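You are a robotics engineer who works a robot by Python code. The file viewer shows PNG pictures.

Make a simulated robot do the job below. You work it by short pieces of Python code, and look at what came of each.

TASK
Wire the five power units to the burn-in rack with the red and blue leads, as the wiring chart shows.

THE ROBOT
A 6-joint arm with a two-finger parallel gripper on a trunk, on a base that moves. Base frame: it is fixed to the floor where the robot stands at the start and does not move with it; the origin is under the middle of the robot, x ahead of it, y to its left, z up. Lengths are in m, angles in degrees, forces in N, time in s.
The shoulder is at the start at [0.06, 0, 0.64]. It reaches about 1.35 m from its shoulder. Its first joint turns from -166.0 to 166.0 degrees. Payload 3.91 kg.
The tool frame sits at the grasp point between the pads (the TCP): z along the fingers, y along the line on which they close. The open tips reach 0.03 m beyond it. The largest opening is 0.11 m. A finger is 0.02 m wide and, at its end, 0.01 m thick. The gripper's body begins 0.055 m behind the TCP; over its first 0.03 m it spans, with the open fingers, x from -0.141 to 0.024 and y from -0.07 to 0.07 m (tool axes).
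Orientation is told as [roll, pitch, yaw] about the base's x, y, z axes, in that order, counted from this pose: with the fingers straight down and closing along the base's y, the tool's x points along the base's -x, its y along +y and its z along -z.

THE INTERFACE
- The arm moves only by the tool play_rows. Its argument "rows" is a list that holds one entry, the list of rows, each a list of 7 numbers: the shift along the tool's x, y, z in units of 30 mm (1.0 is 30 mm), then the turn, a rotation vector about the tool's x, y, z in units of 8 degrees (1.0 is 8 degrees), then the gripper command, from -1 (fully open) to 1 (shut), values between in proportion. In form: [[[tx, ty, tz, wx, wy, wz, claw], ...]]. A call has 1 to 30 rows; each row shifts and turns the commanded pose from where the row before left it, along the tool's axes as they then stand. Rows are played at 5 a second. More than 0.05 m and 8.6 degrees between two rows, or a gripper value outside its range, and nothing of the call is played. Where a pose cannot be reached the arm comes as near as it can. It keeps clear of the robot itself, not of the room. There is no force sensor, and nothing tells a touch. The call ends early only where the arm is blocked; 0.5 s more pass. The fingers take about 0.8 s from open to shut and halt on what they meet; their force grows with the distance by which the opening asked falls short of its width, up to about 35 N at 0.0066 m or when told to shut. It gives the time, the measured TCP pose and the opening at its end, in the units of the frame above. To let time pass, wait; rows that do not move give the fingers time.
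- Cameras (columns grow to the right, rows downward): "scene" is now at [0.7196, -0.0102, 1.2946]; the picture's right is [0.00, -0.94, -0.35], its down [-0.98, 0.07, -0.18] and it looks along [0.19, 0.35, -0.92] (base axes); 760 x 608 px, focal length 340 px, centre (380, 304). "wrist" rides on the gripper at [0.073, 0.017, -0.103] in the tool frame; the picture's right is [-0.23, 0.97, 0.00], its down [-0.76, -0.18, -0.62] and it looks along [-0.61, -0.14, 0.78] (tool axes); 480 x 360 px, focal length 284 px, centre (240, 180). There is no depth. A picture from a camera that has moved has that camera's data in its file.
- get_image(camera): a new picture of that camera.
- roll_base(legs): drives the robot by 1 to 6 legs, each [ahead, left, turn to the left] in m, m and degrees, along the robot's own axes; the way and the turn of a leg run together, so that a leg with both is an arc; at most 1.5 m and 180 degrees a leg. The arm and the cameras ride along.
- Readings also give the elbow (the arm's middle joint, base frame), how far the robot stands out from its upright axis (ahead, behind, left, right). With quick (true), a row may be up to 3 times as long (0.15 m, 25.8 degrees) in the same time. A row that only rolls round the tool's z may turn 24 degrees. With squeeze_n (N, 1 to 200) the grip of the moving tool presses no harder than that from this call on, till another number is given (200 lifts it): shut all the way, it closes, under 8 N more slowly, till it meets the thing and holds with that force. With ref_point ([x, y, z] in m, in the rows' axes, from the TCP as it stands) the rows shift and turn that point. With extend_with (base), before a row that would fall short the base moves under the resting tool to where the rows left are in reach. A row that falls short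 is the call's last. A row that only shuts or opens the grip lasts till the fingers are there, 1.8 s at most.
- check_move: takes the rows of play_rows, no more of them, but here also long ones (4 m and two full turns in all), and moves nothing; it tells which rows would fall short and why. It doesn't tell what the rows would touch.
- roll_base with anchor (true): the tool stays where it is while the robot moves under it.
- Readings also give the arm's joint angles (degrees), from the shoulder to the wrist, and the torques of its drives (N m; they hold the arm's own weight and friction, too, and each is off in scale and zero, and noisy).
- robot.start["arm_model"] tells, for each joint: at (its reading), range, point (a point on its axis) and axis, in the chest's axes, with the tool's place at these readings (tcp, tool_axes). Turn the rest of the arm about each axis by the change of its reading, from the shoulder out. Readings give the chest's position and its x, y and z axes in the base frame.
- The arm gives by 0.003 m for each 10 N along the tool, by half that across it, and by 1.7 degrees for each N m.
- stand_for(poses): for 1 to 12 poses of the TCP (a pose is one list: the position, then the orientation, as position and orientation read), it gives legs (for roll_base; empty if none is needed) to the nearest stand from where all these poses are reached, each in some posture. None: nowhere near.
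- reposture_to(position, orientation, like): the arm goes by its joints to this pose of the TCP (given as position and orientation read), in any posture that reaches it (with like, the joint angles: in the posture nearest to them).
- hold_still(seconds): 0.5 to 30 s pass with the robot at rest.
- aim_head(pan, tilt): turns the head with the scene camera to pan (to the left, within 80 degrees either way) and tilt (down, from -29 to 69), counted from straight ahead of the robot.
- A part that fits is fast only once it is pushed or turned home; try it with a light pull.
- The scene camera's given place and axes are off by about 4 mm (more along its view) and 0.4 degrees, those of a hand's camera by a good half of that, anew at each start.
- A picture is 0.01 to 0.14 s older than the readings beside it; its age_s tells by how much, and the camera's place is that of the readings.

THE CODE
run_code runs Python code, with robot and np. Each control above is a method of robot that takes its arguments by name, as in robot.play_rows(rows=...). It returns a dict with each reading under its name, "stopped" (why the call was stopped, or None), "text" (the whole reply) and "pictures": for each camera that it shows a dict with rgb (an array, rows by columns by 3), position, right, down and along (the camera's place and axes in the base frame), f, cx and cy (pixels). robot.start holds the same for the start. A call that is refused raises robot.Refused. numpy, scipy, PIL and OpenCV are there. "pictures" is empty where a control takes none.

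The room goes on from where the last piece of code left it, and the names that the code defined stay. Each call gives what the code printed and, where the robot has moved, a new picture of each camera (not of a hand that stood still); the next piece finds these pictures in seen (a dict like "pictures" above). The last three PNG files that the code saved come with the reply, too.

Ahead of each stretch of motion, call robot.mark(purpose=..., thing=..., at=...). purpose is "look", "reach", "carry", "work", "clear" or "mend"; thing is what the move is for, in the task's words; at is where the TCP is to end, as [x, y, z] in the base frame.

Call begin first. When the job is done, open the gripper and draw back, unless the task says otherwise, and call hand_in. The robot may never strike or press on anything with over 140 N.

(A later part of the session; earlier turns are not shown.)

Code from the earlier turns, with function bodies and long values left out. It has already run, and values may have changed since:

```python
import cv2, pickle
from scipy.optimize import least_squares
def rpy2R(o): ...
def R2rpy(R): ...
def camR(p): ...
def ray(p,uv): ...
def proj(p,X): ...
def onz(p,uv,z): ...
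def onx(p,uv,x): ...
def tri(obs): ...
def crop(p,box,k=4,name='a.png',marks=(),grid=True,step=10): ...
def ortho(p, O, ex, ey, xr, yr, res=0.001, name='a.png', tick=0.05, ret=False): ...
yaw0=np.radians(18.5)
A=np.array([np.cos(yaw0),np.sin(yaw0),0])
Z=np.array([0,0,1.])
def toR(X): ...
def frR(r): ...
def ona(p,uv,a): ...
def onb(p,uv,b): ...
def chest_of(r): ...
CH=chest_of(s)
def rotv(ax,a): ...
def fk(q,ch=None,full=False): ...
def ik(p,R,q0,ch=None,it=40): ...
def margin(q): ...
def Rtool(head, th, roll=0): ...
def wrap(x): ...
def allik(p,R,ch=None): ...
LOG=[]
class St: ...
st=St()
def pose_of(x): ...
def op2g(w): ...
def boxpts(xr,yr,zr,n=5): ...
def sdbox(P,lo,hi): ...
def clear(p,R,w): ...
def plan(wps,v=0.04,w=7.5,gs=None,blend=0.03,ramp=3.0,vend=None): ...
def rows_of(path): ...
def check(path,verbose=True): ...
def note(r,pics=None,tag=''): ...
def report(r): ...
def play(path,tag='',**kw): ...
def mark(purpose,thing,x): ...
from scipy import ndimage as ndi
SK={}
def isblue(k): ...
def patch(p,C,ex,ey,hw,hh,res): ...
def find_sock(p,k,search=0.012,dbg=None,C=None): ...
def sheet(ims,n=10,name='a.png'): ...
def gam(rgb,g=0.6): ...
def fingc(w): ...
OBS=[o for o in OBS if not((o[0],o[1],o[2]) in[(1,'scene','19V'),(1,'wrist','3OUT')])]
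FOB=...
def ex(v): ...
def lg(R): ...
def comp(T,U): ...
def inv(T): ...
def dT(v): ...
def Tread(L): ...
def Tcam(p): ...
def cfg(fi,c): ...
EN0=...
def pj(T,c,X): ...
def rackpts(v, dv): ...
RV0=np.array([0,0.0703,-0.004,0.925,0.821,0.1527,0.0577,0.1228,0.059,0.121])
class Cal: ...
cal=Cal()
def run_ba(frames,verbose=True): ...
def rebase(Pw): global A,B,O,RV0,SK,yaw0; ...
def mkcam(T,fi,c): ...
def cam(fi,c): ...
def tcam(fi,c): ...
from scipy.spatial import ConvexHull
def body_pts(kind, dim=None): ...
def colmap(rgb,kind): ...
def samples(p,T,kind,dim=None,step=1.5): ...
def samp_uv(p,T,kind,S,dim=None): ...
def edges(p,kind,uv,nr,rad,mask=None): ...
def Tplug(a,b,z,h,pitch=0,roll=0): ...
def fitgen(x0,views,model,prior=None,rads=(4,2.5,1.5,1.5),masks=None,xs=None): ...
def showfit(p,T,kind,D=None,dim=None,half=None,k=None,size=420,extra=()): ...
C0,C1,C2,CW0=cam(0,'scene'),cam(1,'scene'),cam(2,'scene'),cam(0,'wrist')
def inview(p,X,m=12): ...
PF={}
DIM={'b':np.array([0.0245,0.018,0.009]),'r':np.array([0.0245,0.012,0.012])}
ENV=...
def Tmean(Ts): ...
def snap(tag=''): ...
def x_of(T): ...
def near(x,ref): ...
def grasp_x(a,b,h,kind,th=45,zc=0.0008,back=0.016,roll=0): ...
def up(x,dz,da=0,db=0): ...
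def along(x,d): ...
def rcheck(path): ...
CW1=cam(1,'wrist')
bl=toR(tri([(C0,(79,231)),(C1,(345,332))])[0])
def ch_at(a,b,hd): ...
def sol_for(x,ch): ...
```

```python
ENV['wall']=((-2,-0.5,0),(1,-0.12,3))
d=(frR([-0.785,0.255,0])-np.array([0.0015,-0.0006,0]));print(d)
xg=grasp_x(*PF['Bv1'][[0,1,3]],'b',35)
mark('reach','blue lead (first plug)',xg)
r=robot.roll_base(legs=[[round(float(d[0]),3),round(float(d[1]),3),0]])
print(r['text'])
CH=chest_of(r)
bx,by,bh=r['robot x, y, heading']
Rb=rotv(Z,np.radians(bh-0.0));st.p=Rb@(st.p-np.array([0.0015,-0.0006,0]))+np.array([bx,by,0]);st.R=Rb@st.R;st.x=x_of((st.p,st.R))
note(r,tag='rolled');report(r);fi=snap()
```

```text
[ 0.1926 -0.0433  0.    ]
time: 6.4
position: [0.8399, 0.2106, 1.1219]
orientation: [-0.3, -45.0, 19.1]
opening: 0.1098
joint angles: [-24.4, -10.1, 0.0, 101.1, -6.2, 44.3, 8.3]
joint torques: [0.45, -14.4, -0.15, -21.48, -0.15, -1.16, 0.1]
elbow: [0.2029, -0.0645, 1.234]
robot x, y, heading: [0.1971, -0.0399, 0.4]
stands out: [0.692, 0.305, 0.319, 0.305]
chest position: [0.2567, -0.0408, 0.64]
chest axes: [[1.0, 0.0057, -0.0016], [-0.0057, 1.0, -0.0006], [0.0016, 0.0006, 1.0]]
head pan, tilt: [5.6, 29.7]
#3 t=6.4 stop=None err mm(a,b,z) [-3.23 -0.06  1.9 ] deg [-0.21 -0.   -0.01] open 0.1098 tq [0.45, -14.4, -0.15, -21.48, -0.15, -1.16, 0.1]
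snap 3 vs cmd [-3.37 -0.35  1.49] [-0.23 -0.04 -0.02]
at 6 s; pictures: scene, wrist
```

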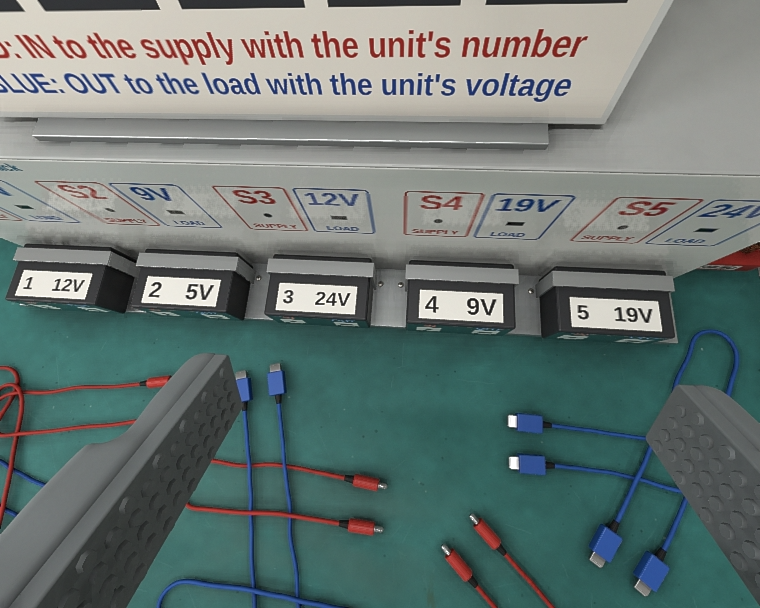

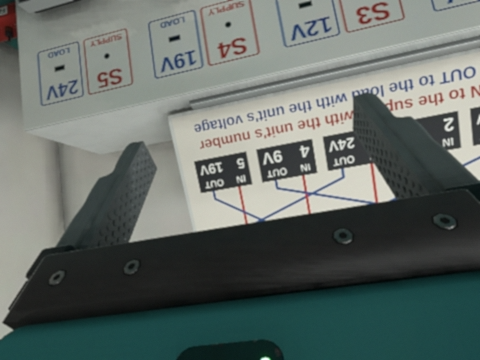

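```python
FILLED=set()
def detect(fi,search=0.005,thr=0.9,dbg=None,keys=None,maxgraze=80):
    global OBS
    OBS=[o for o in OBS if o[0]!=fi];out=[]
    for c in ('scene','wrist'):
        p=cam(fi,c)
        for k in (keys or SK):
            if k in FILLED: continue
            X=frR(SK[k]);d=X-p['position'];d/=np.linalg.norm(d)
            if d@A<np.cos(np.radians(maxgraze)) or not inview(p,X,6): continue
            o=find_sock(p,k,search,dbg)
            if o and o[1]>thr: OBS.append((fi,c,k,o[0],o[1]));out.append((c[0],k,round(o[1],2),np.round((o[2]-SK[k])*1e3,1)[1:].tolist()))
    return out
dbg=[];print(detect(3,0.008,dbg=dbg));sheet(dbg,10)
def run_ba(frames,verbose=True):
    n=len(frames);idx={f:i for i,f in enumerate(frames)};N0=59
    G={}
    for o in OBS:
        if o[0] in idx: G.setdefault((o[0],o[1]),[]).append(o)
    TR={f:Tread(LOG[f]) for f in frames}
    TC={(f,c):Tcam(p) for f in frames for c,p in LOG[f]['pics'].items() if not(f==2 and c=='wrist')}
    def unpack(x):
        EN={k:comp(EN0[k],dT(x[6*i:6*i+6])) for i,k in enumerate(['wrist','s0','s1'])}
        dl={'wrist':x[18:24],'s0':x[24:30],'s1':x[24:30]}
        E={k:comp(EN[k],dT(dl[k])) for k in EN}
        T={f:(TR[f][0]+x[N0+6*i:N0+3+6*i],ex(x[N0+3+6*i:N0+6+6*i])@TR[f][1]) for f,i in idx.items()}
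        Tw={f:(comp(dT(x[53:59]),T[f]) if f<3 else T[f]) for f in T}
        return EN,E,rackpts(RV0+x[30:40],x[40:50].reshape(5,2)),T,Tw
    sp,so=0.0006,np.radians(0.1)
    def res(x,parts=False):
        EN,E,P,T,Tw=unpack(x);r=[];px=[]
        r+=[x[18:21]/0.0025,x[21:24]/np.radians(.3),x[24:27]/0.005,x[27:30]/np.radians(.45),x[40:50]/0.0002,x[50:53]/np.array([0.002,0.0005,0.001])]
        r+=[x[53:59]/np.array([.004,.004,.0005,.001,.001,.005]),[(RV0[5]+x[35]-0.15)/0.0001]]
        r.append((EN['wrist'][0]-np.array([0.073,0.017,-0.103]))/0.0004)
        for f,i in idx.items():
            if f==2: r+=[(T[2][0]-T[1][0])/0.00005,lg(T[2][1]@T[1][1].T)/0.0001]
            else: r+=[x[N0+6*i:N0+3+6*i]/sp,x[N0+3+6*i:N0+6+6*i]/so]
        for (f,c),Tc in TC.items():
            M=comp(T[f],EN[cfg(f,c)]);r+=[(M[0]-Tc[0])/sp,lg(M[1]@Tc[1].T)/so]
        for (f,c),os_ in G.items():
            e=pj(comp(Tw[f],E[cfg(f,c)]),c,frR(np.array([P[o[2]] for o in os_])))-np.array([o[3] for o in os_]);px.append(((f,c[0]),e));r.append(e.ravel()/0.12)
        for c,w,uv in FOB:
            hx,tz=0.009+x[50],0.03+x[51];hy=w/2+x[52]
            e=pj(E[cfg(9,c)],c,np.array([[-hx,hy,tz],[hx,hy,tz],[-hx,-hy,tz],[hx,-hy,tz]]))-np.array(uv);px.append((('fing',c[0]),e));r.append(e.ravel()/0.4)
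        if parts: return px
        return np.concatenate(r)
    sol=least_squares(res,np.zeros(N0+6*n),x_scale=1e-3,loss='soft_l1',f_scale=3,max_nfev=30)
    x=sol.x;cal.EN,cal.E,P,T,Tw=unpack(x);cal.T.update(Tw);cal.x=x;cal.P=P
    sd=np.sqrt(np.diag(np.linalg.inv(sol.jac.T@sol.jac)))
    if verbose:
        print('cost %.1f'%sol.cost,[(k,round(float(np.sqrt((e**2).mean())),2)) for k,e in res(x,True)])
        print('dw',np.round(x[18:21]*1e3,2),np.round(np.degrees(x[21:24]),2),'ds',np.round(x[24:27]*1e3,2),np.round(np.degrees(x[27:30]),2),'odo',np.round(x[53:56]*1e3,2),np.round(np.degrees(x[56:59]),2))
        print('rack yaw %.3f'%np.degrees(x[30]),(RV0+x[30:40])[1:],'sd',np.round(sd[30:40]*1e3,2));print('fing',np.round(x[50:53]*1e3,2),'cams',cal.E['wrist'][0],cal.E['s1'][0])
    return sol
def adopt():
    old=yaw0;rebase({k:frR(v) for k,v in cal.P.items()});st.x[:3]=toR(st.p);st.x[3]+=np.degrees(old-yaw0)
sol=run_ba([0,1,2,3]);adopt()
print(np.round((toR(cal.T[3][0])-toR(st.p))*1e3,2),SK['5OUT'],SK['24V'])
```

```text
[('s', '24V', 0.99, [-0.3, -1.0]), ('s', 'S5', 0.97, [-0.0, -0.6]), ('s', '19V', 0.99, [-0.0, -0.7]), ('s', 'S4', 0.98, [0.1, -0.4]), ('s', '12V', 0.98, [-0.1, -0.4]), ('s', 'S3', 0.99, [-0.1, -0.1]), ('s', '9V', 0.98, [-0.2, -0.0]), ('s', 'S2', 0.94, [-0.6, -0.0]), ('s', '5V', 0.98, [-0.8, 0.2]), ('w', '24V', 0.98, [0.3, -0.6]), ('w', 'S5', 0.98, [0.1, -0.4]), ('w', '19V', 0.98, [0.0, -0.4]), ('w', 'S4', 0.98, [-0.0, -0.2])]
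cost 35.2 [((0, 's'), 0.06), ((0, 'w'), 0.11), ((1, 's'), 0.05), ((1, 'w'), 0.06), ((2, 's'), 0.05), ((3, 's'), 0.07), ((3, 'w'), 0.07), (('fing', 's'), 0.2), (('fing', 'w'), 0.26)]
dw [-3.24 -0.16 -3.2 ] [-0.08  0.05  0.03] ds [-0.02 -4.81 -1.2 ] [-0.43  0.14 -0.21] odo [-0.05  0.26 -0.07] [-0.02  0.01 -0.03]
rack yaw -0.034 [ 0.0747 -0.0001  0.93    0.8299  0.15    0.0582  0.1224  0.0603  0.1205] sd [1.35 0.69 0.82 0.65 0.61 0.09 0.48 0.47 0.49 0.48]
fing [ 0.51 -0.24  0.99] cams [ 0.0756  0.0144 -0.1057] [-0.0667  0.0091 -0.0373]
[-3.37 -0.33  1.59] [0.     0.06   0.8299] [0.0748 0.058  0.93  ]
at 6 s; pictures: a.png
```

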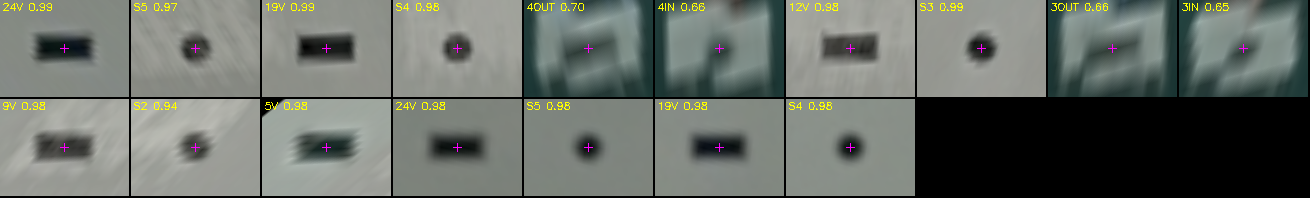

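```python
ZT=0.8002
st.p,st.R=cal.T[3][0].copy(),cal.T[3][1].copy();st.x=x_of((st.p,st.R));print(st.x)
st.q=ik(st.p,st.R,st.q)[0]
GO=op2g(0.034)
for th in (36,35,34):
    xg=grasp_x(*PF['Bv1'][[0,1,3]],'b',th);xp=up(xg,0.025)
    path=plan([up(xp,0.06,-0.0,0.01)-[0,0,0,15,0,0],xp,xg],gs=[GO,GO,GO],blend=[0.1,0.0]);check(path);rcheck(path)
```

```text
[-0.0916  0.2859  1.1216  0.011  45.0397 -0.2406]
rows 24 jmargin 3.7 maxdq 14.7 min|j5| 43 q [   0.   13.  105.    8.   98. -168.] {'fing-table': np.float64(0.0)}
every row is in reach
rows 24 jmargin 3.8 maxdq 14.6 min|j5| 43 q [  -0.   12.  105.    8.   97. -168.] {'fing-table': np.float64(0.0)}
every row is in reach
rows 24 jmargin 3.8 maxdq 14.6 min|j5| 43 q [  -0.   12.  105.    7.   96. -168.] {'fing-table': np.float64(0.0001)}
every row is in reach
at 6 s; pictures: scene, wrist
```

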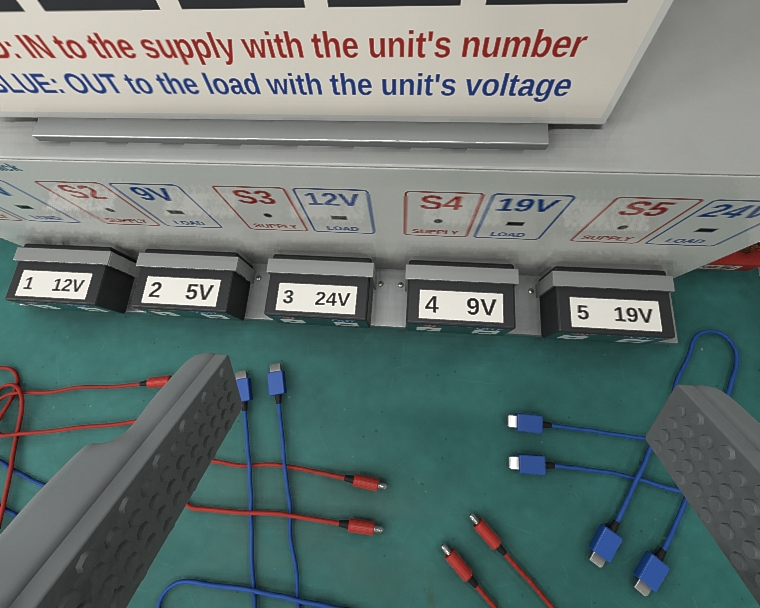

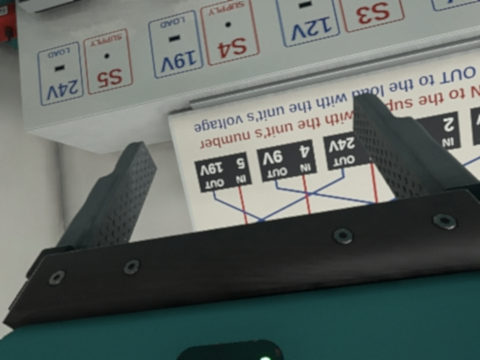

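```python
xg=grasp_x(*PF['Bv1'][[0,1,3]],'b',36);xp=up(xg,0.025)
path=plan([up(xp,0.06,-0.0,0.01)-[0,0,0,15,0,0],xp],gs=[GO,GO],blend=[0.1]);check(path)
mark('reach','blue lead for unit 5 (first plug)',xg)
r=play(path,'pre');fi=snap();print(r['stands out'],r['joint angles'],r['position'])
```

```text
rows 23 jmargin 4.1 maxdq 14.9 min|j5| 43 q [   0.   12.  103.    8.  100. -168.] {'fing-table': np.float64(0.025)}
#4 t=12.1 stop=None err mm(a,b,z) [1.44 1.   0.61] deg [-0.01  0.59  0.  ] open 0.034 tq [-0.6, -36.62, -0.14, -18.47, 0.15, 0.8, 0.13]
snap 4 vs cmd [ 1.79 -0.55  0.3 ] [ 0.01  0.56 -0.03]
[0.801, 0.305, 0.305, 0.305] [0.0, 11.6, 0.0, 103.2, 7.8, 100.6, -167.6] [0.8207, -0.0086, 0.8563]
at 12 s; pictures: scene, wrist
```

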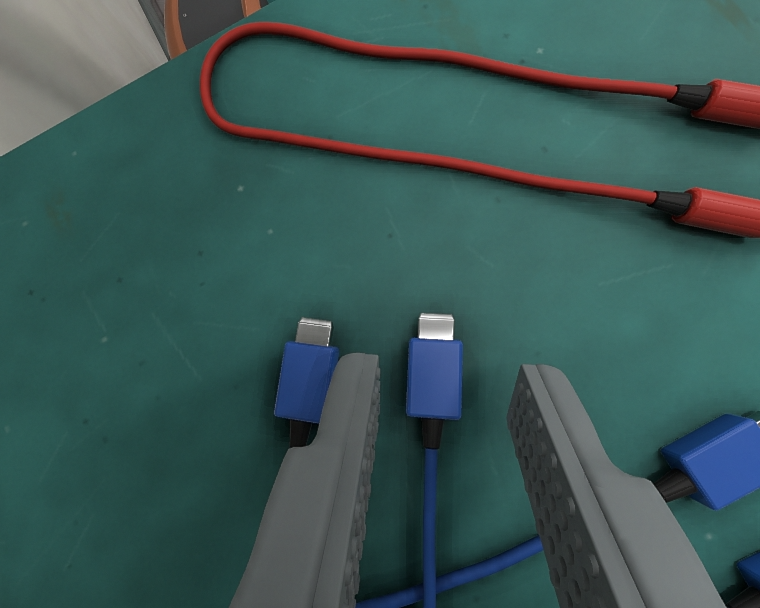

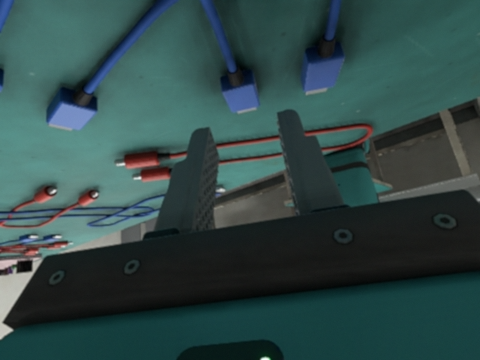

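```python
BEV={'b':0.0008,'r':0.0008}
def body_pts(kind,dim=None):
    d=DIM[kind] if dim is None else dim
    L,W,H=d[:3];c=d[3] if len(d)>3 else BEV[kind]
    if kind=='b':
        o=[]
        for sx in(-1,1):
            for sy in(-1,1):
                for sz in(-1,1):
                    for m in((0,1,1),(1,0,1),(1,1,0)): o.append([-L/2+sx*(L/2-c*m[0]),sy*(W/2-c*m[1]),sz*(H/2-c*m[2])])
        return np.array(o)
    t=np.linspace(0,2*np.pi,32,endpoint=False)
    return np.array([[x,r*np.cos(k),r*np.sin(k)] for x,r in((-L,W/2-c),(-L+c,W/2),(-c,W/2),(0,W/2-c)) for k in t])
def fmask(fi,c,w=None,zmax=None):
    # finger silhouettes in the picture
    w=LOG[fi]['r']['opening'] if w is None else w
    p=tcam(fi,c);m=np.zeros(p['rgb'].shape[:2],np.uint8)
    for sg in(1,-1):
        for (y1,z0,z1) in((0.0115,-0.01,0.0303),(0.017,-0.03,0.005)):
            P=boxpts((-0.0102,0.0102),(sg*(w/2),sg*(w/2+y1)),(z0,z1),2);uv=pj(p['T'],c,P)
            cv2.fillConvexPoly(m,np.round(uv[ConvexHull(uv).vertices]).astype(np.int32),1)
    return m
def fit_table(fi,kind,x0,free_dim=False,zsd=0.002,cams=('scene','wrist'),rads=(8,5,3,1.5,1.5),name='a.png',tilt=1.0):
    vs=[(cam(fi,c),c) for c in cams];ms=[fmask(fi,c) for c in cams]
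    d0=np.r_[DIM[kind],BEV[kind]];z0=ZT+DIM[kind][2]/2
    x0=np.r_[x0[0],x0[1],z0,x0[2],0,0,d0]
    mod=lambda x,key:(Tplug(*x[:6]),kind,x[6:10])
    pri=lambda x:np.r_[(x[2]-z0)/zsd,x[4]/tilt,x[5]/tilt,(x[6:10]-d0)/(np.array([.002,.002,.002,.0005]) if free_dim else 0.0001),(x[3]-x0[3])/20,(x[:2]-x0[:2])/0.02]
    x,sd,D,e=fitgen(x0,vs,mod,pri,rads,ms,xs=np.r_[[1e-3]*3,[1]*3,[1e-3]*4])
    print('plug a,b,z',np.round(x[:3],4),'h,pitch,roll',np.round(x[3:6],1),'dim',np.round(x[6:]*1e3,1),'sd',np.round(sd[:3]*1e3,2),np.round(sd[3:6],2),'e %.2f'%e,[len(d[0]) for d in D])
    ims=[showfit(p,Tplug(*x[:6]),kind,d,x[6:10],size=500) for (p,_),d in zip(vs,D)]
    if name: sheet(ims,2,name)
    return x
x1=fit_table(4,'b',PF['Bv1'][[0,1,3]],True)
x2=fit_table(4,'b',PF['Bv2'][[0,1,3]],True,name='b.png')
x3=fit_table(4,'b',PF['Bh2'][[0,1,3]],True,name='c.png')
```

```text
plug a,b,z [-0.2112  0.0931  0.8075] h,pitch,roll [191.6  16.8  16.8] dim [26.  29.2 21.5 12.4] sd [0.11 0.11 0.2 ] [0.43 0.98 1.35] e 0.09 [67, 44]
plug a,b,z [-0.2277  0.0612  0.8032] h,pitch,roll [144.7  -1.8   0.2] dim [24.5 15.6 10.5  0.8] sd [0.09 0.05 0.21] [0.41 1.12 0.71] e 0.08 [68, 52]
plug a,b,z [-0.132   0.1732  0.8044] h,pitch,roll [90.7  0.1  0.2] dim [23.8 17.9 10.1  1. ] sd [0.06 0.25 0.1 ] [0.23 0.36 0.57] e 0.05 [85, 59]
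at 12 s; pictures: a.png, b.png, c.png
```

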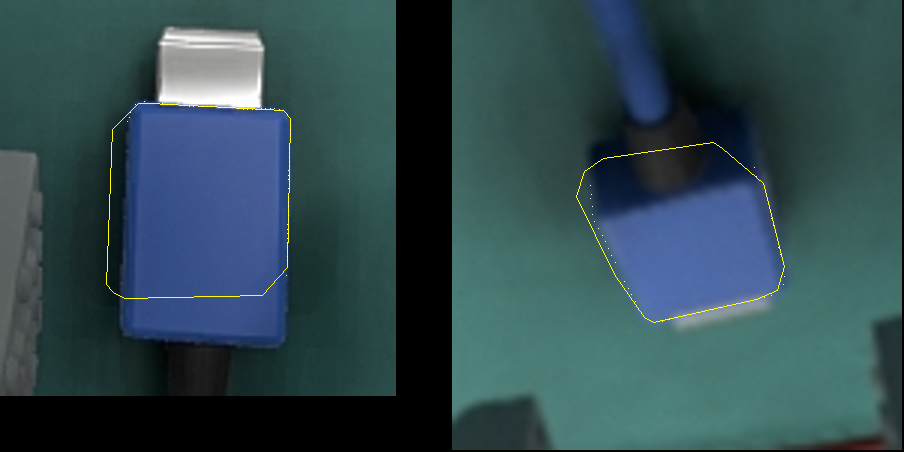

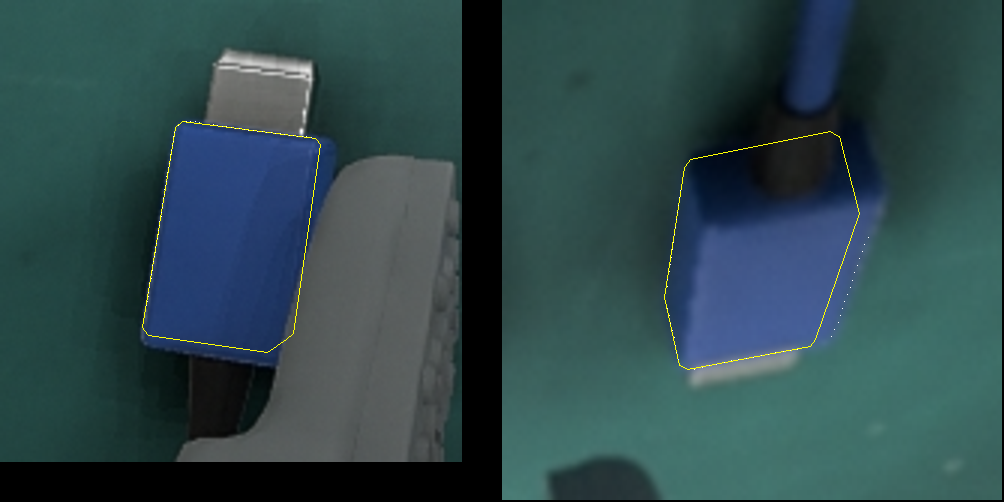

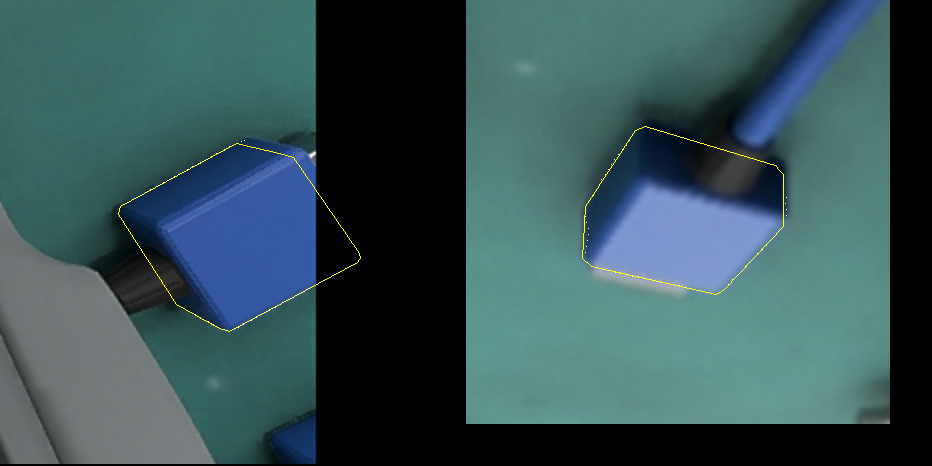

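```python
_cm={}
def cmaps(p,kind):
    key=(id(p['rgb']),kind)
    if key not in _cm:
        if len(_cm)>30:_cm.clear()
        f=p['rgb'].astype(np.float32);c=f[...,2] if kind=='b' else f[...,0]
        _cm[key]=(c-f[...,1],200*(c-f[...,1])/(c+f[...,1]+12),p['rgb'])
    return _cm[key][:2]
def edges(p,kind,uv,nr,rad,mask=None):
    lin,nm=cmaps(p,kind);w=1.75 if p['c']=='scene' else 2.5;k=int(w*4);thr=20 if kind=='b' else 28
    ts=np.arange(-rad-w-1,rad+w+1.01,0.25);Q=uv[:,None]+ts[None,:,None]*nr[:,None]
    PL_=ndi.map_coordinates(lin,[Q[...,1],Q[...,0]],order=1,mode='constant',cval=np.nan)
    PN=ndi.map_coordinates(nm,[Q[...,1],Q[...,0]],order=1,mode='constant',cval=np.nan)
    out=np.full(len(uv),np.nan)
    for i in range(len(uv)):
        n=PN[i];v=PL_[i]
        if np.isnan(n).any(): continue
        c=np.where((n[:-1]>=thr)&(n[1:]<thr))[0];c=[j for j in c if k<=j<len(n)-k-1 and n[j-k]>thr+6 and n[j+k]<thr-6]
        if not c: continue
        j=min(c,key=lambda j:abs(ts[j]))
        for it in range(2):
            lev=(v[j-k]+v[j+k])/2;seg=v[j-k:j+k+1];cc=np.where((seg[:-1]>=lev)&(seg[1:]<lev))[0]
            if len(cc)==0: break
            m=cc[np.abs(cc-k).argmin()];t=ts[j-k+m]+0.25*(seg[m]-lev)/(seg[m]-seg[m+1]);out[i]=t
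            j2=int(np.clip(j-k+m,j-2,j+2))
            if not(k<=j2<len(n)-k-1): break
            j=j2
        if mask is not None and not np.isnan(out[i]):
            q=uv[i]+(out[i]+0.5)*nr[i]
            if mask[int(np.clip(round(q[1]),0,mask.shape[0]-1)),int(np.clip(round(q[0]),0,mask.shape[1]-1))]: out[i]=np.nan
    return out
def samples(p,T,kind,dim=None,step=1.5):
    Pb=body_pts(kind,dim);uv=pj(p['T'],p['c'],T[0]+Pb@T[1].T);h=ConvexHull(uv).vertices;out=[];acc=0
    for i,j in zip(h,np.roll(h,-1)):
        d=uv[j]-uv[i];l=np.linalg.norm(d)
        if l<1e-6: continue
        nrm=np.array([d[1],-d[0]])/l;s_=acc
        while s_<l:
            if not(kind=='b' and (s_<1.0 or s_>l-1.0)): out.append((i,j,s_/l,nrm[0],nrm[1]))
            s_+=step
        acc=s_-l
    return np.array(out)
def fit_table(fi,kind,x0,free_dim=False,zsd=0.002,cams=('scene','wrist'),name='a.png',tilt=1.0,R0_=12):
    vs=[(cam(fi,c),c) for c in cams];ms=[fmask(fi,c) for c in cams]
    d0=np.r_[DIM[kind],BEV[kind]];z0=ZT+DIM[kind][2]/2
    x=np.r_[x0[0],x0[1],z0,x0[2]]
    x,sd,D,e=fitgen(x,vs,lambda x,key:(Tplug(*x),kind,d0),lambda y:np.r_[(y[2]-z0)/0.0003,(y[3]-x0[2])/3,(y[:2]-x0[:2])/0.005],(R0_,R0_*0.7,5,3),ms,xs=np.r_[[1e-3]*3,1])
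    x=np.r_[x,0,0,d0];xi=x.copy()
    mod=lambda x,key:(Tplug(*x[:6]),kind,x[6:10])
    pri=lambda x:np.r_[(x[2]-z0)/zsd,x[4]/tilt,x[5]/(tilt if kind=='b' else 0.01),(x[6:10]-d0)/(np.array([.001,.001,.001,.0003]) if free_dim else 0.00005),(x[3]-xi[3])/10]
    x,sd,D,e=fitgen(x,vs,mod,pri,(3,2,1.5,1.5),ms,xs=np.r_[[1e-3]*3,[1]*3,[1e-3]*4])
    print('plug a,b,z',np.round(x[:3],4),'h,pitch,roll',np.round(x[3:6],1),'dim',np.round(x[6:]*1e3,1) if free_dim else '','sd',np.round(sd[:3]*1e3,2),np.round(sd[3:6],2),'e %.2f'%e,[len(d[0]) for d in D])
    ims=[showfit(p,Tplug(*x[:6]),kind,d,x[6:10],size=400) for (p,_),d in zip(vs,D)]
    if name: sheet(ims,2,name)
    return x
DIM['b']=np.array([0.024,0.018,0.010])
x1=fit_table(4,'b',PF['Bv1'][[0,1,3]],True)
x2=fit_table(4,'b',PF['Bv2'][[0,1,3]],True,name='b.png')
x3=fit_table(4,'b',PF['Bh2'][[0,1,3]],True,name='c.png')
```

```text
plug a,b,z [-0.2079  0.1015  0.804 ] h,pitch,roll [148.8  -1.2   0.2] dim [26.1 18.2  9.6  1. ] sd [0.09 0.06 0.29] [0.17 1.36 0.6 ] e 0.11 [161, 24]
plug a,b,z [-0.2276  0.0612  0.8035] h,pitch,roll [144.2  -0.1  -0.8] dim [25.9 15.7 10.3  0.9] sd [0.07 0.04 0.17] [0.24 0.68 0.82] e 0.11 [95, 48]
plug a,b,z [-0.1318  0.1725  0.804 ] h,pitch,roll [87.7  4.7 -1.7] dim [20.  15.1  6.6 -3.4] sd [0.06 0.25 0.11] [0.43 0.53 0.53] e 0.15 [32, 72]
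at 12 s; pictures: a.png, b.png, c.png
```

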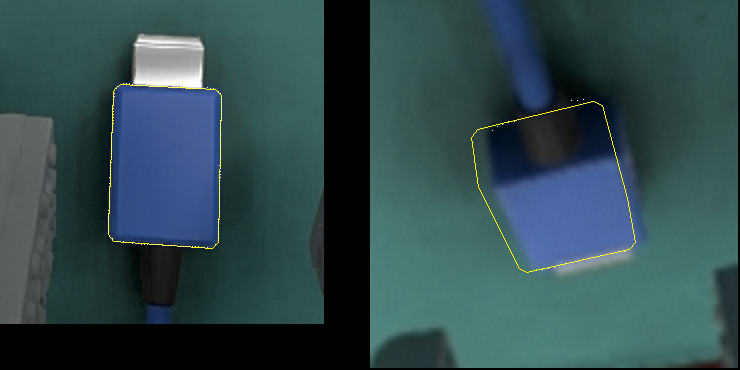

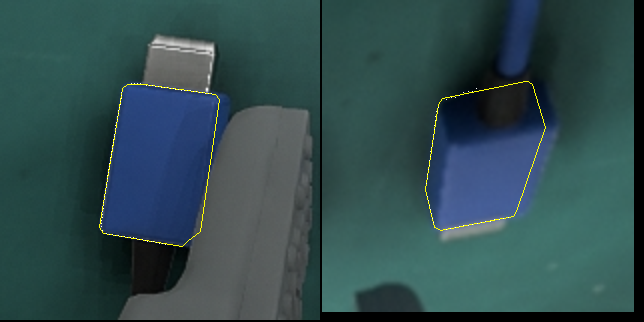

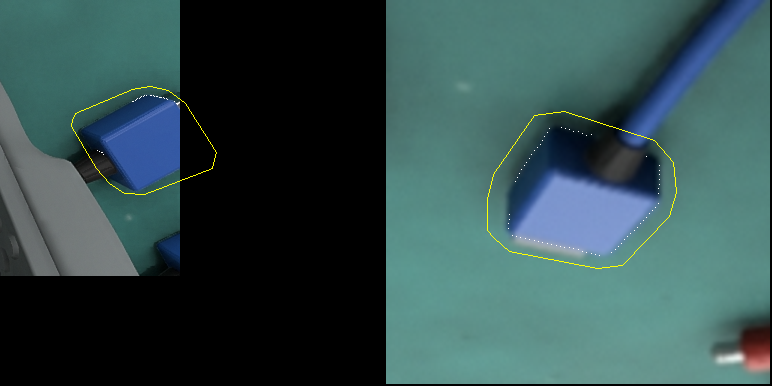

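```python
for fi_ in (2,3,4):
    L=LOG[fi_];print(L['r']['head pan, tilt'])
    for c,p in L['pics'].items():
        E=comp(inv(Tread(L)),Tcam(p));print(' ',c,np.round((E[0]-cal.EN[cfg(fi_,c)][0])*1e3,2),np.round(np.degrees(lg(cal.EN[cfg(fi_,c)][1].T@E[1])),2))
def fingc(w): 
    hx,tz,hy=0.009+cal.x[50],0.03+cal.x[51],w/2+cal.x[52]
    return np.array([[-hx,hy,tz],[hx,hy,tz],[-hx,-hy,tz],[hx,-hy,tz]])
F=fingc(0.034)
us=pj(cal.E['s1'],'scene',F);uw=pj(cal.E['wrist'],'wrist',F);print(us,uw)
crop(LOG[4]['pics']['scene'],(330,300,570,460),6,'a.png',marks=us)
crop(gam(LOG[4]['pics']['wrist']['rgb']),(170,50,350,180),7,'b.png',marks=uw)
```

```text
[5.6, 29.7]
  scene [ 0.16 -0.12 -0.63] [ 0.09 -0.01  0.  ]
  wrist [-1.22  0.65 -1.41] [-0.04  0.02 -0.02]
[5.6, 29.7]
  scene [ 0.72 -0.29  0.13] [ 0.06  0.01 -0.04]
  wrist [ 0.42 -0.45  0.32] [-0.05 -0.06 -0.  ]
[5.6, 29.7]
  scene [ 1.67  1.43 -0.39] [0.01 0.02 0.05]
  wrist [ 1.54  2.1  -0.82] [ 0.02 -0.08 -0.09]
[[369.4597 363.8428]
 [370.2304 415.6801]
 [513.6056 373.4026]
 [499.694  425.8655]] [[281.1338 143.1847]
 [275.9587 111.9488]
 [218.3643 155.558 ]
 [208.5481 126.3248]]
at 12 s; pictures: a.png, b.png
```

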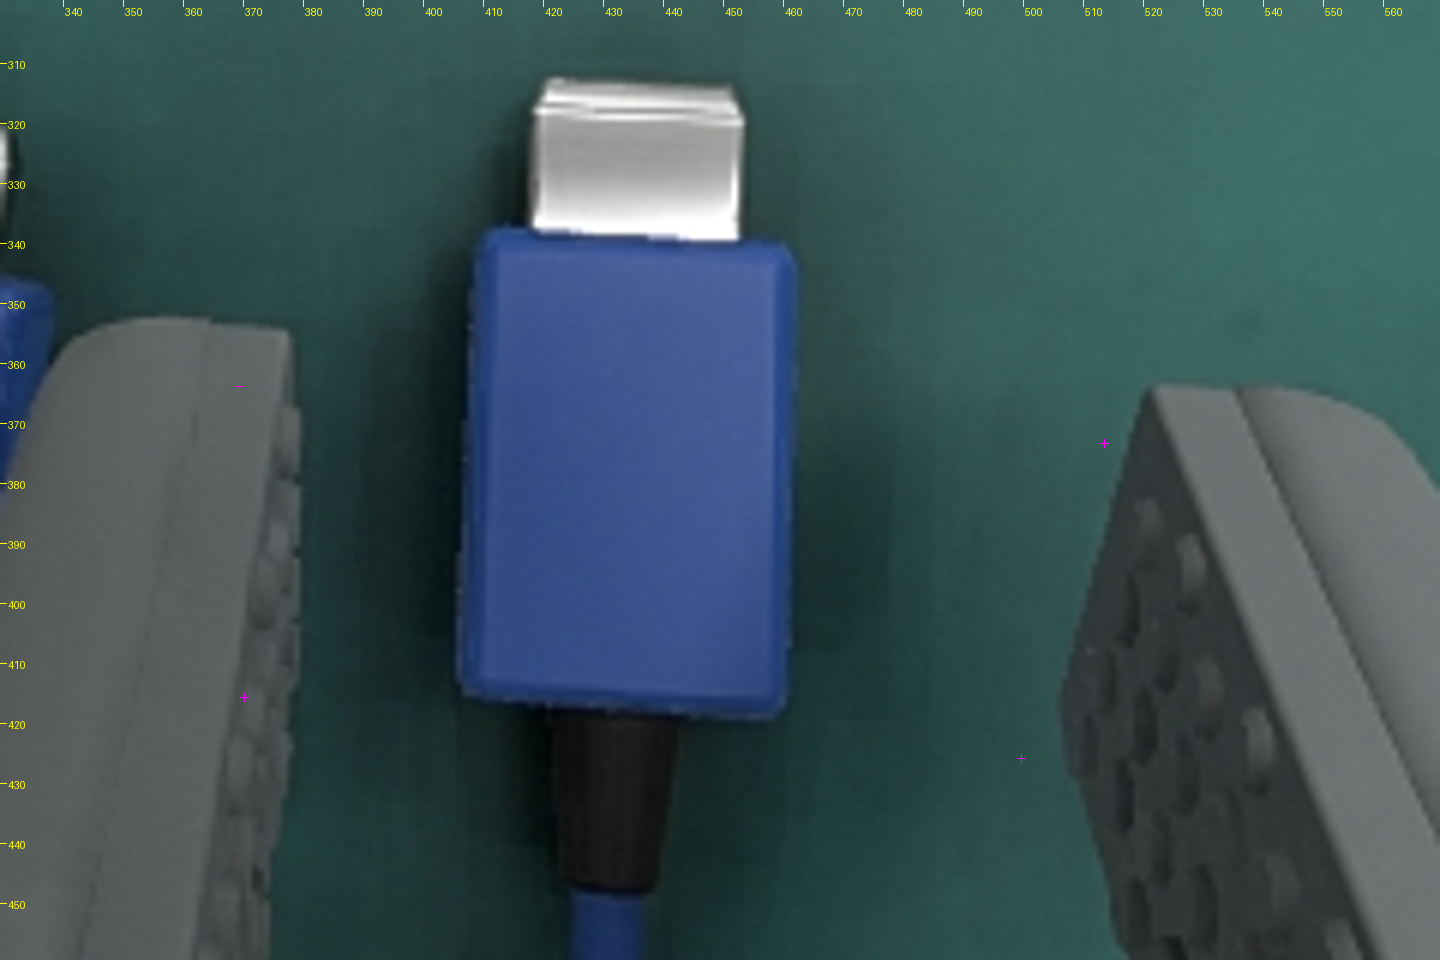

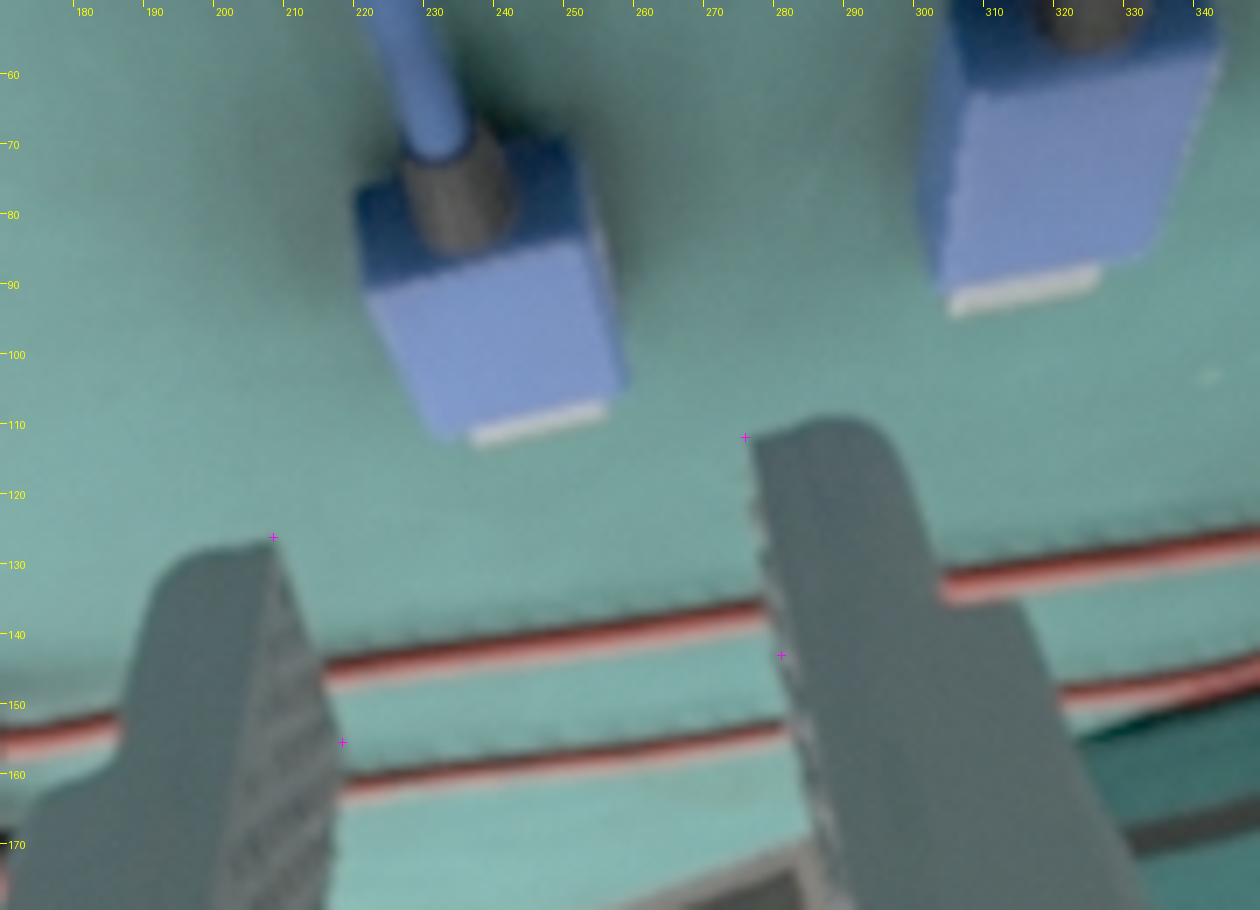

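```python
def fing_edges(w):
    hx,tz,hy=0.009+cal.x[50],0.03+cal.x[51],w/2+cal.x[52]
    zs=np.linspace(-0.012,tz,8)
    return np.array([[x,y,z] for x in(-hx,hx) for y in(hy,-hy) for z in zs])
crop(gam(LOG[4]['pics']['scene']['rgb'],0.8),(300,330,680,608),4,'a.png',marks=pj(cal.E['s1'],'scene',fing_edges(0.034)),step=20)
crop(gam(LOG[3]['pics']['scene']['rgb'],0.8),(0,330,380,608),4,'b.png',marks=pj(cal.E['s1'],'scene',fing_edges(0.1098)),step=20)
```

```text
at 12 s; pictures: a.png, b.png
```

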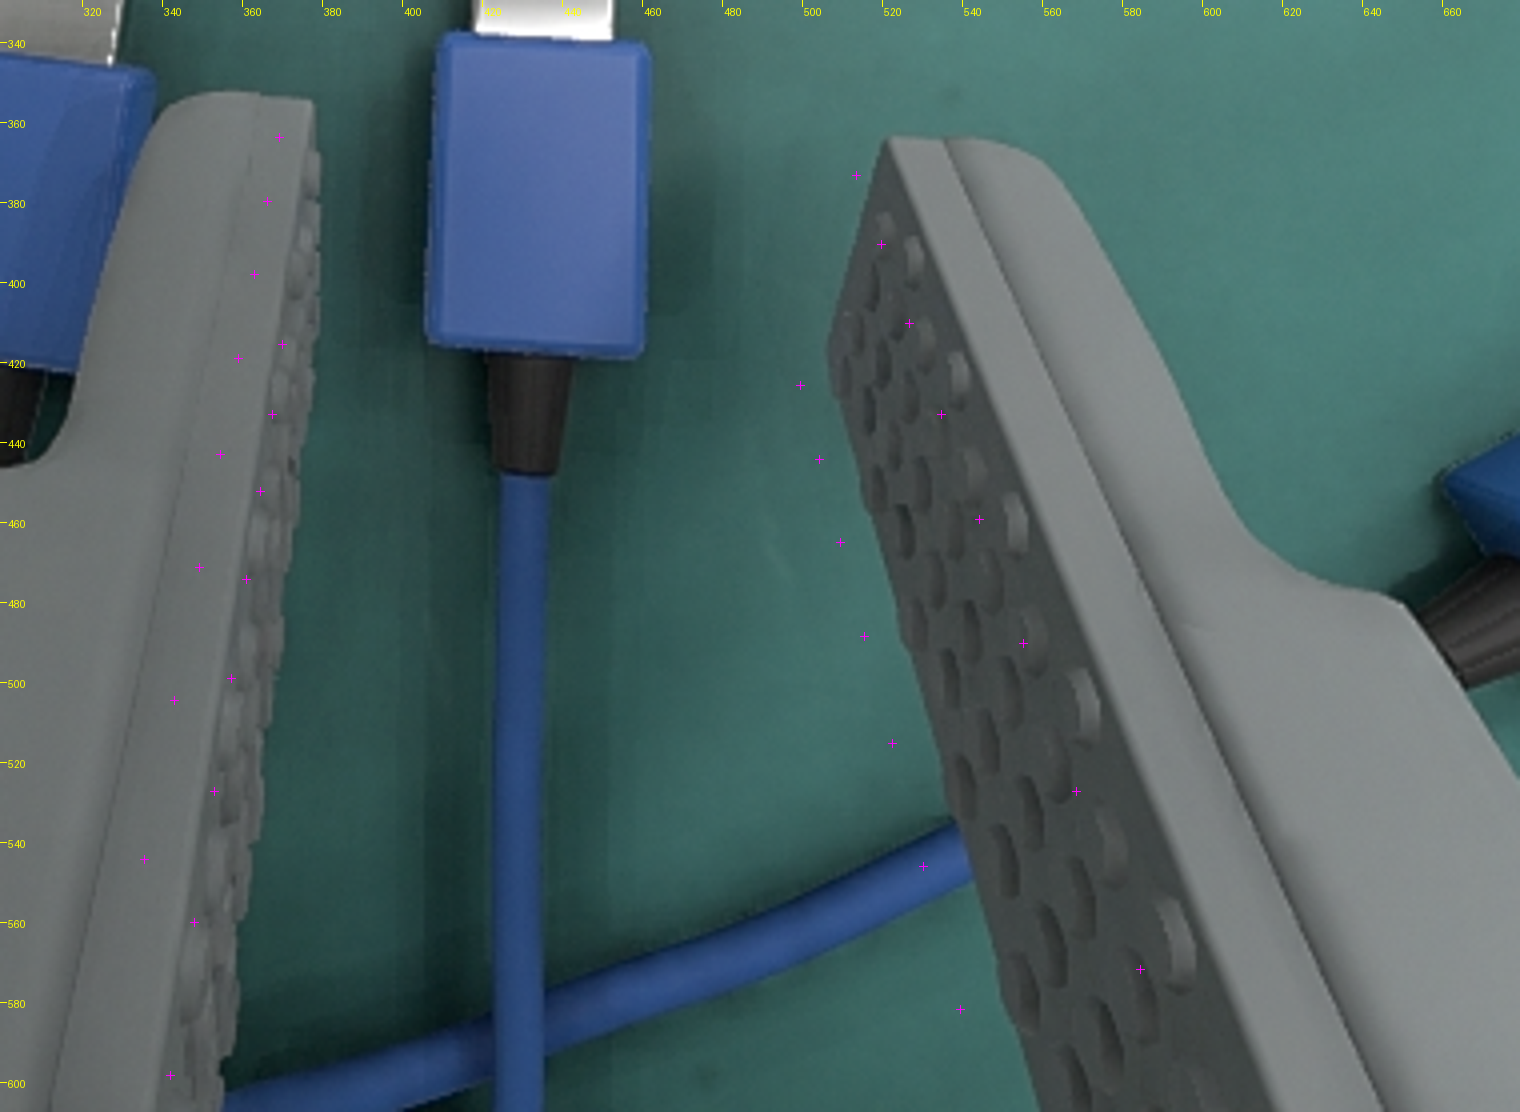

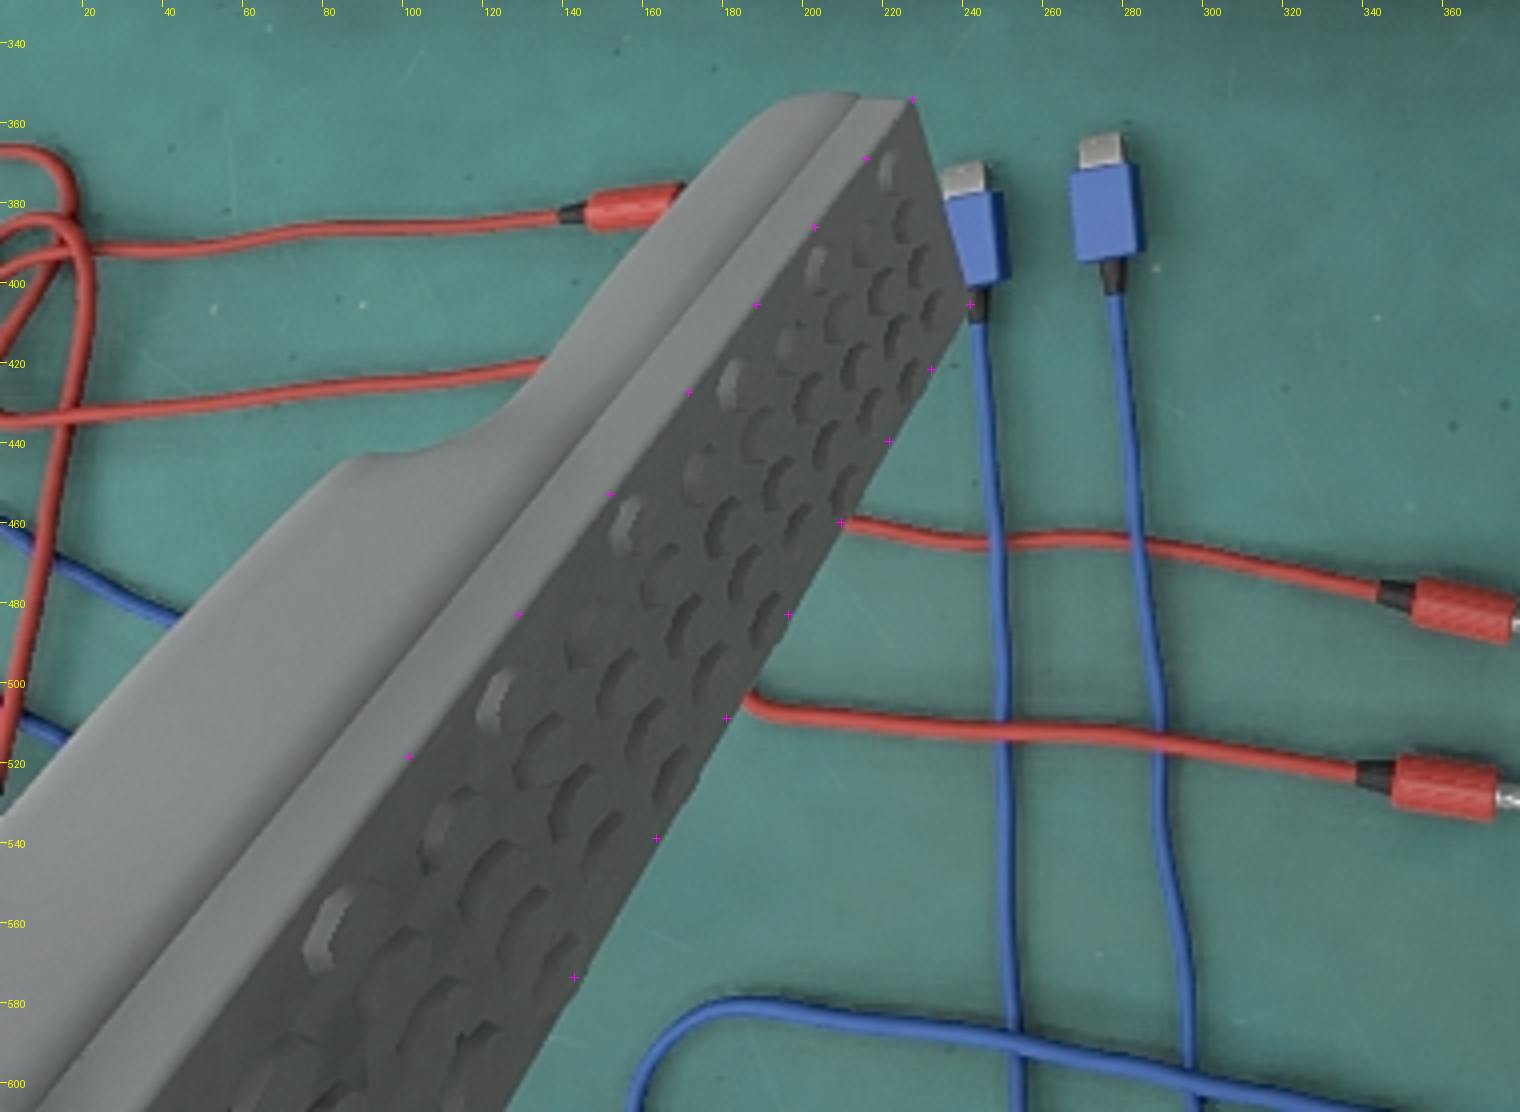

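```python
g=robot.get_image(camera='scene');p=g['pictures']['scene'];q=LOG[4]['pics']['scene']
print({k:v for k,v in p.items() if k!='rgb'},{k:v for k,v in q.items() if k!='rgb'})
a_=p['rgb'].mean(-1).astype(np.float32);b_=q['rgb'].mean(-1).astype(np.float32)
print(cv2.phaseCorrelate(a_[330:500,300:660],b_[330:500,300:660]),np.abs(a_-b_).mean())
a_=LOG[2]['pics']['scene']['rgb'].mean(-1).astype(np.float32);b_=LOG[3]['pics']['scene']['rgb'].mean(-1).astype(np.float32)
print(cv2.phaseCorrelate(a_[470:600,60:150],b_[470:600,60:150]))
print(LOG[4]['r']['text'])
```

```text
{'position': array([ 0.7939, -0.0127,  0.9236]), 'right': array([ 0.1669,  0.9825, -0.0827]), 'down': array([ 0.9772, -0.1759, -0.1186]), 'along': array([-0.1311, -0.0611, -0.9895]), 'f': 340.2, 'cx': 380.0, 'cy': 304.0, 'age_s': 0.035} {'position': array([ 0.7939, -0.0127,  0.9236]), 'right': array([ 0.1669,  0.9825, -0.0827]), 'down': array([ 0.9772, -0.1759, -0.1186]), 'along': array([-0.1311, -0.0611, -0.9895]), 'f': 340.2, 'cx': 380.0, 'cy': 304.0, 'age_s': 0.035}
((-0.00023445361020435485, 0.010785194637477957), 0.9914240847546377) 0.7906322
((-0.05738719957549421, 0.48781049104883323), 0.8941135914335525)
time: 12.1
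position: [0.8207, -0.0086, 0.8563]
orientation: [0.4, -36.5, 166.9]
opening: 0.034
joint angles: [0.0, 11.6, 0.0, 103.2, 7.8, 100.6, -167.6]
joint torques: [-0.6, -36.62, -0.14, -18.47, 0.15, 0.8, 0.13]
elbow: [0.4189, -0.0408, 1.2121]
joints allow a turn about the tool's z of: [330.0, 0.0]
robot x, y, heading: [0.197, -0.04, 0.4]
stands out: [0.801, 0.305, 0.305, 0.305]
chest position: [0.259, -0.0415, 0.6387]
chest axes: [[1.0, 0.0057, -0.0039], [-0.0057, 1.0, 0.0], [0.0039, 0.0, 1.0]]
head pan, tilt: [5.6, 29.7]
at 12 s; pictures: none, as the robot has not moved
```

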